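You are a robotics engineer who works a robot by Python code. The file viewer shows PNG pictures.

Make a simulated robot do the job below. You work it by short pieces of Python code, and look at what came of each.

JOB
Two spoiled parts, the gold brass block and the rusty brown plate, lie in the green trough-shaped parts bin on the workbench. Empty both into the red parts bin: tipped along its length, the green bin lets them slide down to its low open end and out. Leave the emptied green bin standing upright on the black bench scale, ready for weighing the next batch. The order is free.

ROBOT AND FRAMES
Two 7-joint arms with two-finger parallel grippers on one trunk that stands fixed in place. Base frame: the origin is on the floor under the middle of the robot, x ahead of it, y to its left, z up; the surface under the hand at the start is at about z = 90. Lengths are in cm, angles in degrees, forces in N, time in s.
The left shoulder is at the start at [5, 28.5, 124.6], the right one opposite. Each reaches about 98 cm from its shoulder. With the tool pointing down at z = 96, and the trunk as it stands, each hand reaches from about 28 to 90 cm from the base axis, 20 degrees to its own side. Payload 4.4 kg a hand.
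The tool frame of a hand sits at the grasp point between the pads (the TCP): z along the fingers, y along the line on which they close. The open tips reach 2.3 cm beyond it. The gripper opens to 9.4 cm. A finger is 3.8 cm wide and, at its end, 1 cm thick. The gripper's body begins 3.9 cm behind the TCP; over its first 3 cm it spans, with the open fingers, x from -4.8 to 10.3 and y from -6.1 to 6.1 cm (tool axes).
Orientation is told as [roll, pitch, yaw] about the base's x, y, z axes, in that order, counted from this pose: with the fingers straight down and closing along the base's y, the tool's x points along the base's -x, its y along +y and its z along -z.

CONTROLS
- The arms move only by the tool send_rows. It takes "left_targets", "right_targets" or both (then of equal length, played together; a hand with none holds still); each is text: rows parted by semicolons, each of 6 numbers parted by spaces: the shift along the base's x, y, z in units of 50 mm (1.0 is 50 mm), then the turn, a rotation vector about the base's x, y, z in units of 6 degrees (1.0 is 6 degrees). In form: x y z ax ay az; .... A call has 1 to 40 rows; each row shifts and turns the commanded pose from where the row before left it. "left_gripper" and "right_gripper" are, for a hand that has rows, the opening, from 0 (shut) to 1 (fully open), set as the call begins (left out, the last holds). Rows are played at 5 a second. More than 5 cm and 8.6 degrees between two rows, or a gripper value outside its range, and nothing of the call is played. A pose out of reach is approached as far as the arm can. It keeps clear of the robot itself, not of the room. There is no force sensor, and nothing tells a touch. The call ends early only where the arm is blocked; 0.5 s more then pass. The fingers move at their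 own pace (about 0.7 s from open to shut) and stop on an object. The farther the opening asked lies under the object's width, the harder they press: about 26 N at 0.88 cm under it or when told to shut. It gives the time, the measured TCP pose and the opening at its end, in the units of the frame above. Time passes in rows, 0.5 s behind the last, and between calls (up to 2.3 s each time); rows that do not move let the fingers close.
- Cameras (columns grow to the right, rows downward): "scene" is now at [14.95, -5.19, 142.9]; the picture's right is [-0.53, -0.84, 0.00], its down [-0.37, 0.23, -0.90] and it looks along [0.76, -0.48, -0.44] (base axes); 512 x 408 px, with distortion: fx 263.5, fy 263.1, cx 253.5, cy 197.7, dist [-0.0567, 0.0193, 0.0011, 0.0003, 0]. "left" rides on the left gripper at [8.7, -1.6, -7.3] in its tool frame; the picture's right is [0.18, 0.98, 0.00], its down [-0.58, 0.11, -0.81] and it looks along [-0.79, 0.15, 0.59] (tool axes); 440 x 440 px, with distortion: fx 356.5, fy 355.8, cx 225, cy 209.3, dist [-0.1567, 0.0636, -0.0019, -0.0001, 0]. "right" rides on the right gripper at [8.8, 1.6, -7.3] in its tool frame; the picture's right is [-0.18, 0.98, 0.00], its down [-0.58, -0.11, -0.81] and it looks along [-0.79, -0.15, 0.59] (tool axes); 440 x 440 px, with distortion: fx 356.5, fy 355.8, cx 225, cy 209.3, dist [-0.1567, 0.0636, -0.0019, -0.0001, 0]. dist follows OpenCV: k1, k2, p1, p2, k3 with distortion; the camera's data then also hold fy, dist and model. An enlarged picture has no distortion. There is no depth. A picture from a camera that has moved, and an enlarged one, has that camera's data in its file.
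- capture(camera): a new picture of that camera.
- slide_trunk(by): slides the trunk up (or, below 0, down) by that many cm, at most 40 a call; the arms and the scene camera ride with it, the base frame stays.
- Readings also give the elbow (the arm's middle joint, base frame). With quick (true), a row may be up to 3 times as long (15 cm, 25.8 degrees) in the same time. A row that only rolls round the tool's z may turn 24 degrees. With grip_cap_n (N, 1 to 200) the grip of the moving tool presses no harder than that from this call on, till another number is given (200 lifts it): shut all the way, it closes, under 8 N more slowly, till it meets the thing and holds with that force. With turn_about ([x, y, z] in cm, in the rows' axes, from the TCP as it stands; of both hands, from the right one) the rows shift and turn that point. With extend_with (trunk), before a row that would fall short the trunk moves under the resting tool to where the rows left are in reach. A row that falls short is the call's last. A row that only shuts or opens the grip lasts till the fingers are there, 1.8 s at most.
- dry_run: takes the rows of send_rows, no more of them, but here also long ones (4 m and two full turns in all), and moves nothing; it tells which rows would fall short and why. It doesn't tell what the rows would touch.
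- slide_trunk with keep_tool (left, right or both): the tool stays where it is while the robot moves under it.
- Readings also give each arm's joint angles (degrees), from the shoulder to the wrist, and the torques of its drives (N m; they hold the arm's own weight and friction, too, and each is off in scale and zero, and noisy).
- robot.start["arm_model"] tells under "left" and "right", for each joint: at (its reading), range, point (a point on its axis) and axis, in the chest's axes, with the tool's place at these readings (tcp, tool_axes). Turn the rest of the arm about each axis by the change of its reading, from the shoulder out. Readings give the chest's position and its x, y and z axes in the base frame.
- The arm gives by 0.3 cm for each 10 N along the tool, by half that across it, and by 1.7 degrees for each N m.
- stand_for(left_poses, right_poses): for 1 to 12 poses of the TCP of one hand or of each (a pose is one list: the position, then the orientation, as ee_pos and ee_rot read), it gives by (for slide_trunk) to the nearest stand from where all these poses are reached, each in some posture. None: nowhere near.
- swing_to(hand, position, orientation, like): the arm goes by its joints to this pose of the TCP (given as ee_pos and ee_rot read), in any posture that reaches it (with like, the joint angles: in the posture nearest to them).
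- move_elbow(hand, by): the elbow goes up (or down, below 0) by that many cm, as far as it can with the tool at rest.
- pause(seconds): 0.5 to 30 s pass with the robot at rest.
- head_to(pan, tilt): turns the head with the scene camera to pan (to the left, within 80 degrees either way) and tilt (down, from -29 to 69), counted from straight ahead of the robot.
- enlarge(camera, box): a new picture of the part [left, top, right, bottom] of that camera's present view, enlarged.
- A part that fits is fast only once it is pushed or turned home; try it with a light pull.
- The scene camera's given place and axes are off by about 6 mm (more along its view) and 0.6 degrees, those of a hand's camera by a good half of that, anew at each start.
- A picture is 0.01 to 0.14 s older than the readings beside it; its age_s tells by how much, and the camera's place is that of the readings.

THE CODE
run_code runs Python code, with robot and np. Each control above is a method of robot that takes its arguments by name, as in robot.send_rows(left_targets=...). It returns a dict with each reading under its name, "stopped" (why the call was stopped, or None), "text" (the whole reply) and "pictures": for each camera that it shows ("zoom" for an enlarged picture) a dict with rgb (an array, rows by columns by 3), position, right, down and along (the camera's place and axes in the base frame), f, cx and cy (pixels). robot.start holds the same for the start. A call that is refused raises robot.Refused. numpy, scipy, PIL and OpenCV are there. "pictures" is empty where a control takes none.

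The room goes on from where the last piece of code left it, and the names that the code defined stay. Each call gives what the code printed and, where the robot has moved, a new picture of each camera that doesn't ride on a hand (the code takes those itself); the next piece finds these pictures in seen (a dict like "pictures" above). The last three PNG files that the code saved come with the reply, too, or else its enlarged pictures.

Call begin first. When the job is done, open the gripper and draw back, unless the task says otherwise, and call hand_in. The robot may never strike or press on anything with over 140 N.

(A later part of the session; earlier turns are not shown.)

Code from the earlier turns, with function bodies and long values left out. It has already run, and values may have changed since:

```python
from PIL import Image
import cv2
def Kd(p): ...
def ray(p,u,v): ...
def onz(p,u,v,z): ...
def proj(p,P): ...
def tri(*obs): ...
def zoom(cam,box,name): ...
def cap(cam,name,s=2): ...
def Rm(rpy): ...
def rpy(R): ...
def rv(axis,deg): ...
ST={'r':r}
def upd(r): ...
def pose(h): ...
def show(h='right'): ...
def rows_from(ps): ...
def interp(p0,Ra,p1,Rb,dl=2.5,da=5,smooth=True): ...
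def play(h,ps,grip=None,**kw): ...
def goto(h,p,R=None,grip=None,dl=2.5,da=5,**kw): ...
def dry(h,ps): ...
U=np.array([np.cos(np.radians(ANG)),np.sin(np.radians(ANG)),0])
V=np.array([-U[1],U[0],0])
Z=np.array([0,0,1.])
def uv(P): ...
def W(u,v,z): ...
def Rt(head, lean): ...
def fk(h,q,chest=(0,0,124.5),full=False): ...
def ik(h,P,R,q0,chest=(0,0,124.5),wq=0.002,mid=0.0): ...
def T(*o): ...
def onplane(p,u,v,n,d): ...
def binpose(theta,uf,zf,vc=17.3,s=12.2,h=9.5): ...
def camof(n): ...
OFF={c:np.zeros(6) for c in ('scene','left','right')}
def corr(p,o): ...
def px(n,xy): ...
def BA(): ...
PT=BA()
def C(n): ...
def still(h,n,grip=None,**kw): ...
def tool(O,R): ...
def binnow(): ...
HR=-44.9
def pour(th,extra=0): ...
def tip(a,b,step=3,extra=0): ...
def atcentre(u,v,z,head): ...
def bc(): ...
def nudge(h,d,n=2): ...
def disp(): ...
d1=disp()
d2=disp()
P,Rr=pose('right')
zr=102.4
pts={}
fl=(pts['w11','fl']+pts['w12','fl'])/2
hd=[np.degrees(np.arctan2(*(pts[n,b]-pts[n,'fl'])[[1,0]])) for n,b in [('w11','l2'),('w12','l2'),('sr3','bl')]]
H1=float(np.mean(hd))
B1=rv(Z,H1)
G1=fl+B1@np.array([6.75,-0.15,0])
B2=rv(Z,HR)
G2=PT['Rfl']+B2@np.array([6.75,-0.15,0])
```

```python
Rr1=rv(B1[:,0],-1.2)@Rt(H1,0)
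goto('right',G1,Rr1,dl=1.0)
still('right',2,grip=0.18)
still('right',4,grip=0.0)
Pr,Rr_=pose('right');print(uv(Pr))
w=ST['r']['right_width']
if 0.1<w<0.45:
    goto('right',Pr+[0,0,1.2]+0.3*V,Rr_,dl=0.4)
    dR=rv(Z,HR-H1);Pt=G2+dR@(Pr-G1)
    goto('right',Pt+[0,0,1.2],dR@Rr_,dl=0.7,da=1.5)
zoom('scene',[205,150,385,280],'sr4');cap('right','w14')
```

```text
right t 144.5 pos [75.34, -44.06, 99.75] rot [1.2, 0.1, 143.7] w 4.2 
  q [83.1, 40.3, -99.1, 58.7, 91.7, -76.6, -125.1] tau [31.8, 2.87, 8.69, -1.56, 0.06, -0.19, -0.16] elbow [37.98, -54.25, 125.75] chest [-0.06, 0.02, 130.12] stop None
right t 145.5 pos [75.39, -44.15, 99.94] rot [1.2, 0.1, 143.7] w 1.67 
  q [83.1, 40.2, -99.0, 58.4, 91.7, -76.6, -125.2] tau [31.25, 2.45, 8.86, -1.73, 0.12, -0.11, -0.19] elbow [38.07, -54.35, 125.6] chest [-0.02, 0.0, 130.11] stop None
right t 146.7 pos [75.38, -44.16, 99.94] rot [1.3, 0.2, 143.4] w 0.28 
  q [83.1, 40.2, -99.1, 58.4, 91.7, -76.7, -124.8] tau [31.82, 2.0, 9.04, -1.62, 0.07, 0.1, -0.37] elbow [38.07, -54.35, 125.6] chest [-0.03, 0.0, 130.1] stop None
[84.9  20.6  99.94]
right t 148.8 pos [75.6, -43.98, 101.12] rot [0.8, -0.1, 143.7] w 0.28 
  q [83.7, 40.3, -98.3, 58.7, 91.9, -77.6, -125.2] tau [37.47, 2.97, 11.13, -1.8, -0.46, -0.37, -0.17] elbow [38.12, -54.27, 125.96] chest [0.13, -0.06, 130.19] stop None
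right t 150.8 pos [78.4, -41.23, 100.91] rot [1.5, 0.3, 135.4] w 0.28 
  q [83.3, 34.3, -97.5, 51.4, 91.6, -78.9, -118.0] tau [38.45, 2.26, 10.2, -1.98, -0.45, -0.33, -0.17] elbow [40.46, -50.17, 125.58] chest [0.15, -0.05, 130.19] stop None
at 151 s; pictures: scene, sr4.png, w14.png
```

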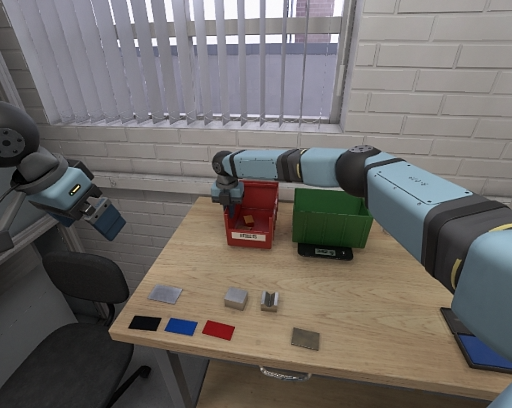

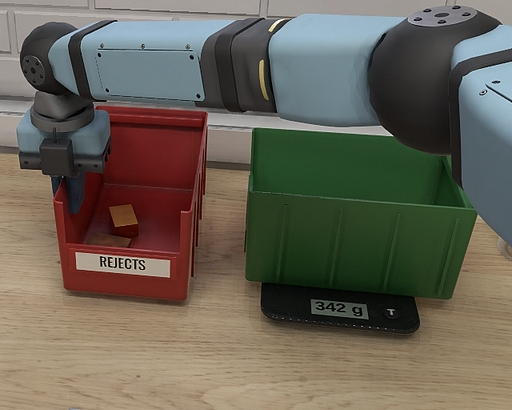

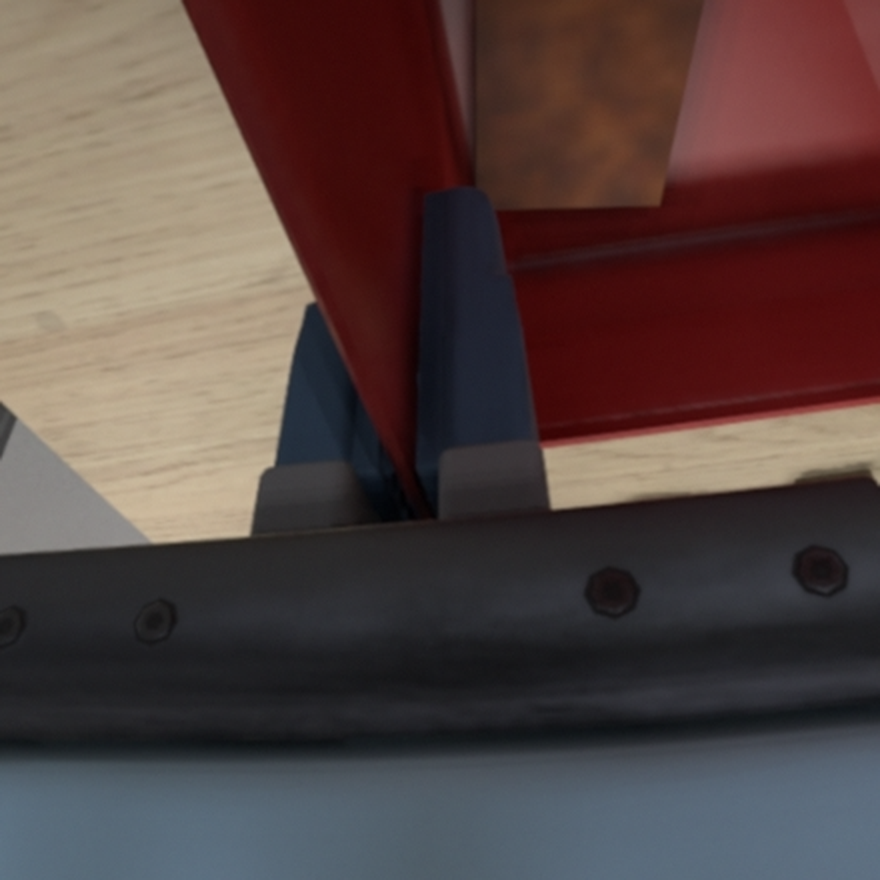

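```python
goto('right',Pt+[0,0,-0.15],dR@Rr_,dl=0.3)
still('right',3,grip=0.15)
still('right',3,grip=0.45)
P,Rr=pose('right')
goto('right',P+[0,0,8],Rr,dl=1.2)
goto('right',W(80,18,116),Rt(-44,15))
goto('right',W(80,16,124),Rt(-44,58),grip=1.0)
cap('right','w15')
goto('right',W(80,-6,124),Rt(-44,58))
cap('right','w16')
```

```text
right t 152.0 pos [78.24, -41.41, 99.83] rot [1.5, 0.2, 135.0] w 0.28 
  q [82.1, 34.0, -97.3, 50.6, 91.5, -77.9, -118.1] tau [37.91, 2.86, 9.82, -1.55, -0.23, -0.16, -0.13] elbow [40.36, -50.45, 125.14] chest [0.15, -0.06, 130.47] stop None
right t 153.4 pos [78.22, -41.42, 99.81] rot [1.5, 0.2, 135.0] w 1.38 
  q [82.0, 33.9, -97.2, 50.2, 91.5, -77.9, -118.3] tau [33.09, 1.84, 8.11, -1.74, 0.08, -0.1, -0.2] elbow [40.87, -50.33, 125.23] chest [-0.08, 0.07, 130.46] stop None
right t 154.6 pos [78.22, -41.42, 99.81] rot [1.5, 0.2, 135.0] w 4.18 
  q [81.9, 33.9, -97.2, 50.2, 91.5, -77.9, -118.3] tau [33.15, 2.37, 7.88, -1.79, 0.13, -0.15, -0.18] elbow [40.87, -50.33, 125.23] chest [-0.08, 0.07, 130.46] stop None
right t 156.8 pos [78.25, -41.33, 107.96] rot [1.4, 0.2, 134.9] w 4.18 
  q [86.9, 35.8, -94.9, 53.8, 91.1, -84.3, -116.9] tau [33.04, 1.75, 8.7, -1.62, 0.09, -0.19, -0.17] elbow [40.17, -51.53, 128.8] chest [-0.04, 0.07, 130.85] stop None
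right t 158.7 pos [70.25, -42.89, 115.78] rot [-0.1, 15.2, 136.0] w 4.18 
  q [96.4, 51.3, -97.3, 84.9, 79.4, -84.7, -102.0] tau [26.99, -0.73, 10.9, -2.02, -0.06, -0.09, -0.17] elbow [32.43, -60.38, 132.91] chest [-0.05, 0.08, 129.82] stop None
right t 161.4 pos [68.56, -43.83, 124.17] rot [0.5, 57.9, 136.6] w 9.4 
  q [103.6, 55.2, -104.2, 103.0, 38.9, -88.2, -86.0] tau [24.64, -3.09, 10.96, -2.79, -0.65, -0.15, -0.22] elbow [29.91, -61.85, 135.63] chest [0.05, -0.07, 130.2] stop None
right t 164.2 pos [53.43, -59.99, 123.8] rot [-0.5, 57.9, 135.8] w 9.4 
  q [104.8, 87.3, -101.8, 120.2, 35.3, -80.0, -98.8] tau [12.5, -4.84, 10.53, -1.41, -0.67, -0.05, -0.21] elbow [9.15, -70.51, 130.29] chest [0.04, -0.09, 130.2] stop None
at 164 s; pictures: scene, w15.png, w16.png
```

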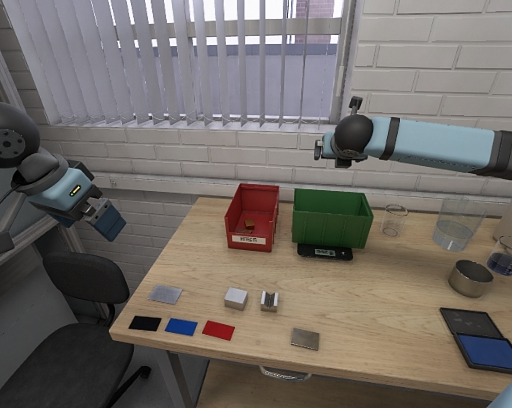

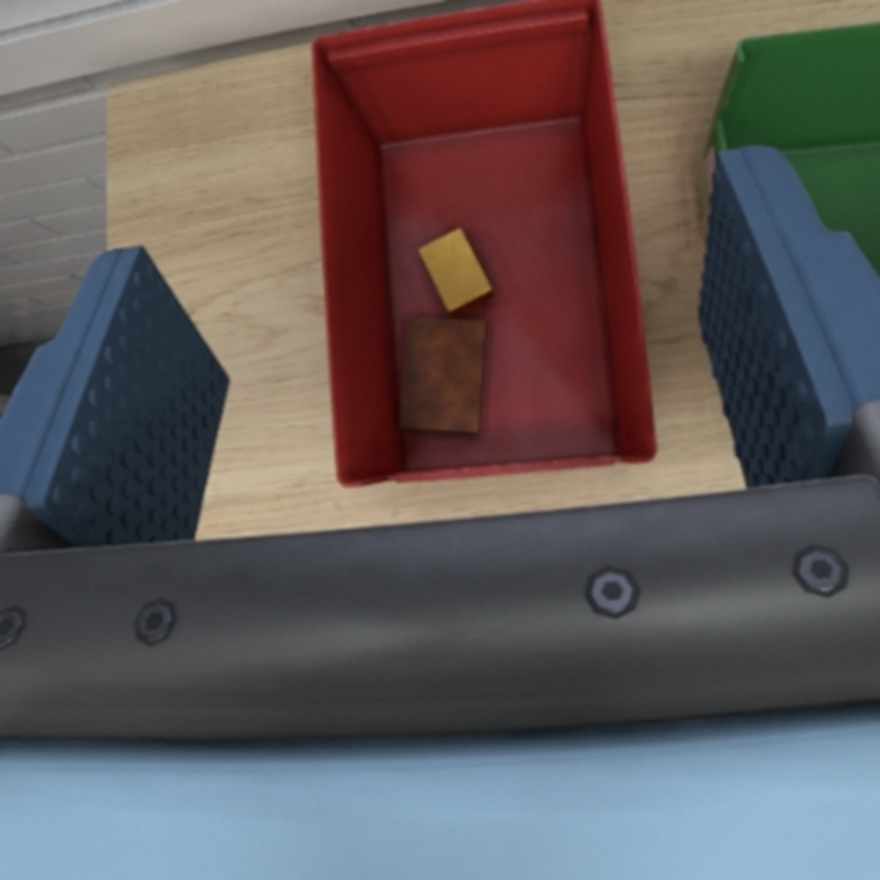

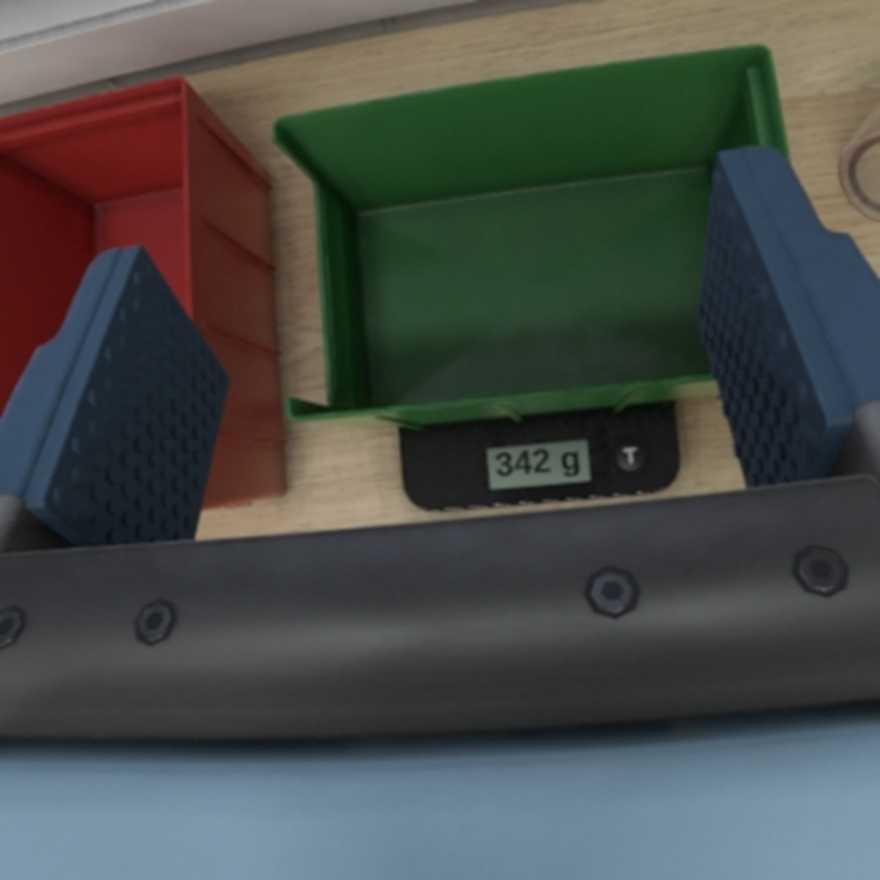

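```python
for k,xy in dict(Rfl=(339,486),Rfr=(656,459),Rbl=(313,40)).items(): print(k,uv(onz(C('w15'),*px('w',xy),102.4)),uv(PT[k]))
goto('right',W(66,-2,126),Rt(-44,45))
upd(robot.pause(seconds=2))
now=cap('scene','sfin',2);p0=robot.start['pictures']['scene']
# warp both pictures to a top view of the bench
uu,vv=np.meshgrid(np.linspace(112,35,385),np.linspace(50,-65,575),indexing='ij')
Pw=uu.reshape(-1,1)*U+vv.reshape(-1,1)*V+90*Z
ims=[]
for p in (p0,now):
    m=proj(corr(p,OFF['scene']),Pw).reshape(385,575,2).astype(np.float32)
    ims.append(cv2.remap(p['rgb'],m[...,0],m[...,1],cv2.INTER_CUBIC))
Image.fromarray(np.vstack(ims)).save('cmp.png')
```

```text
Rfl [ 78.28  24.86 102.4 ] [ 78.41  24.83 102.7 ]
Rfr [ 78.03  10.02 102.4 ] [ 78.01  10.2  102.73]
Rbl [101.51  24.4  102.4 ] [101.6   24.55 102.25]
right t 166.1 pos [46.02, -47.06, 126.12] rot [0.3, 45.2, 135.8] w 9.4 
  q [107.9, 81.8, -96.1, 135.0, 54.4, -100.3, -89.0] tau [12.2, -4.94, 8.79, -3.09, -0.49, -0.12, -0.25] elbow [12.46, -70.03, 132.84] chest [0.05, 0.02, 130.49] stop None
at 168 s; pictures: scene, sfin.png, cmp.png
```

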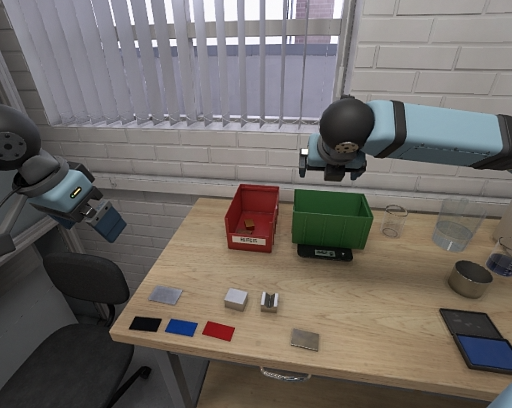

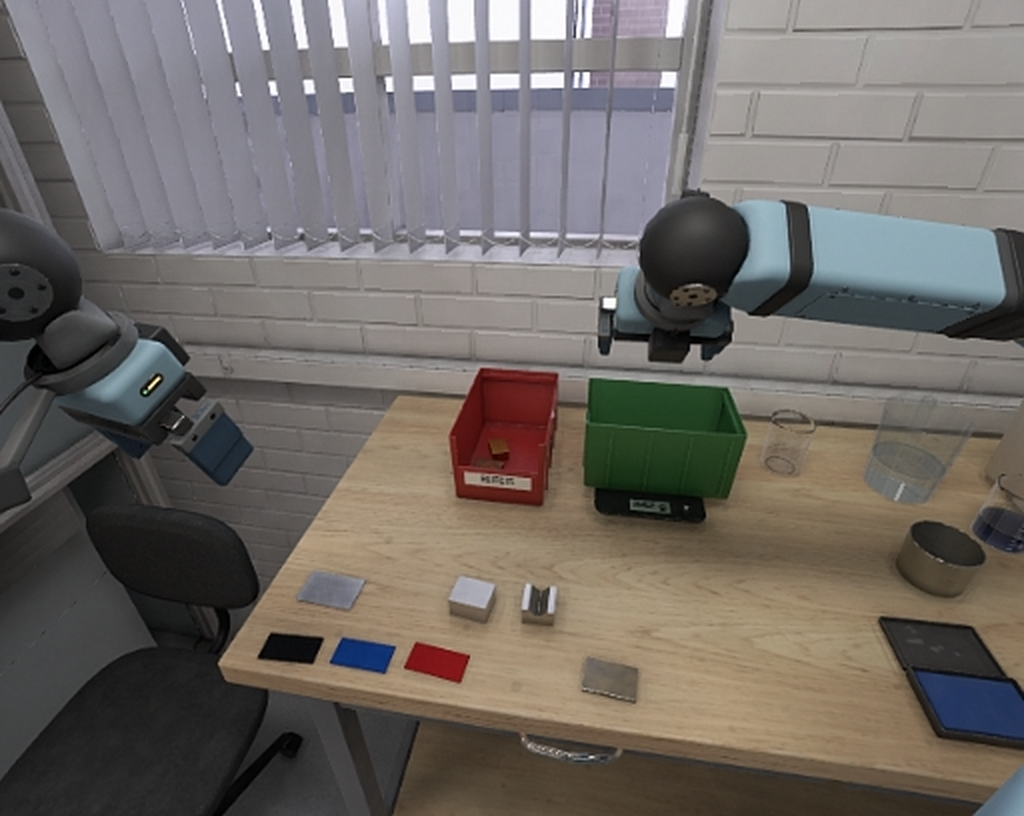

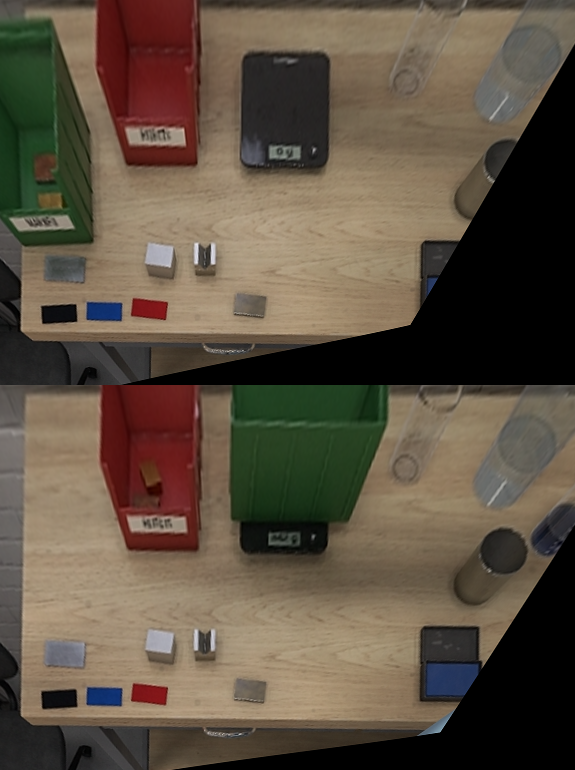

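Request:
hand_in()

```text
Handed in.
```

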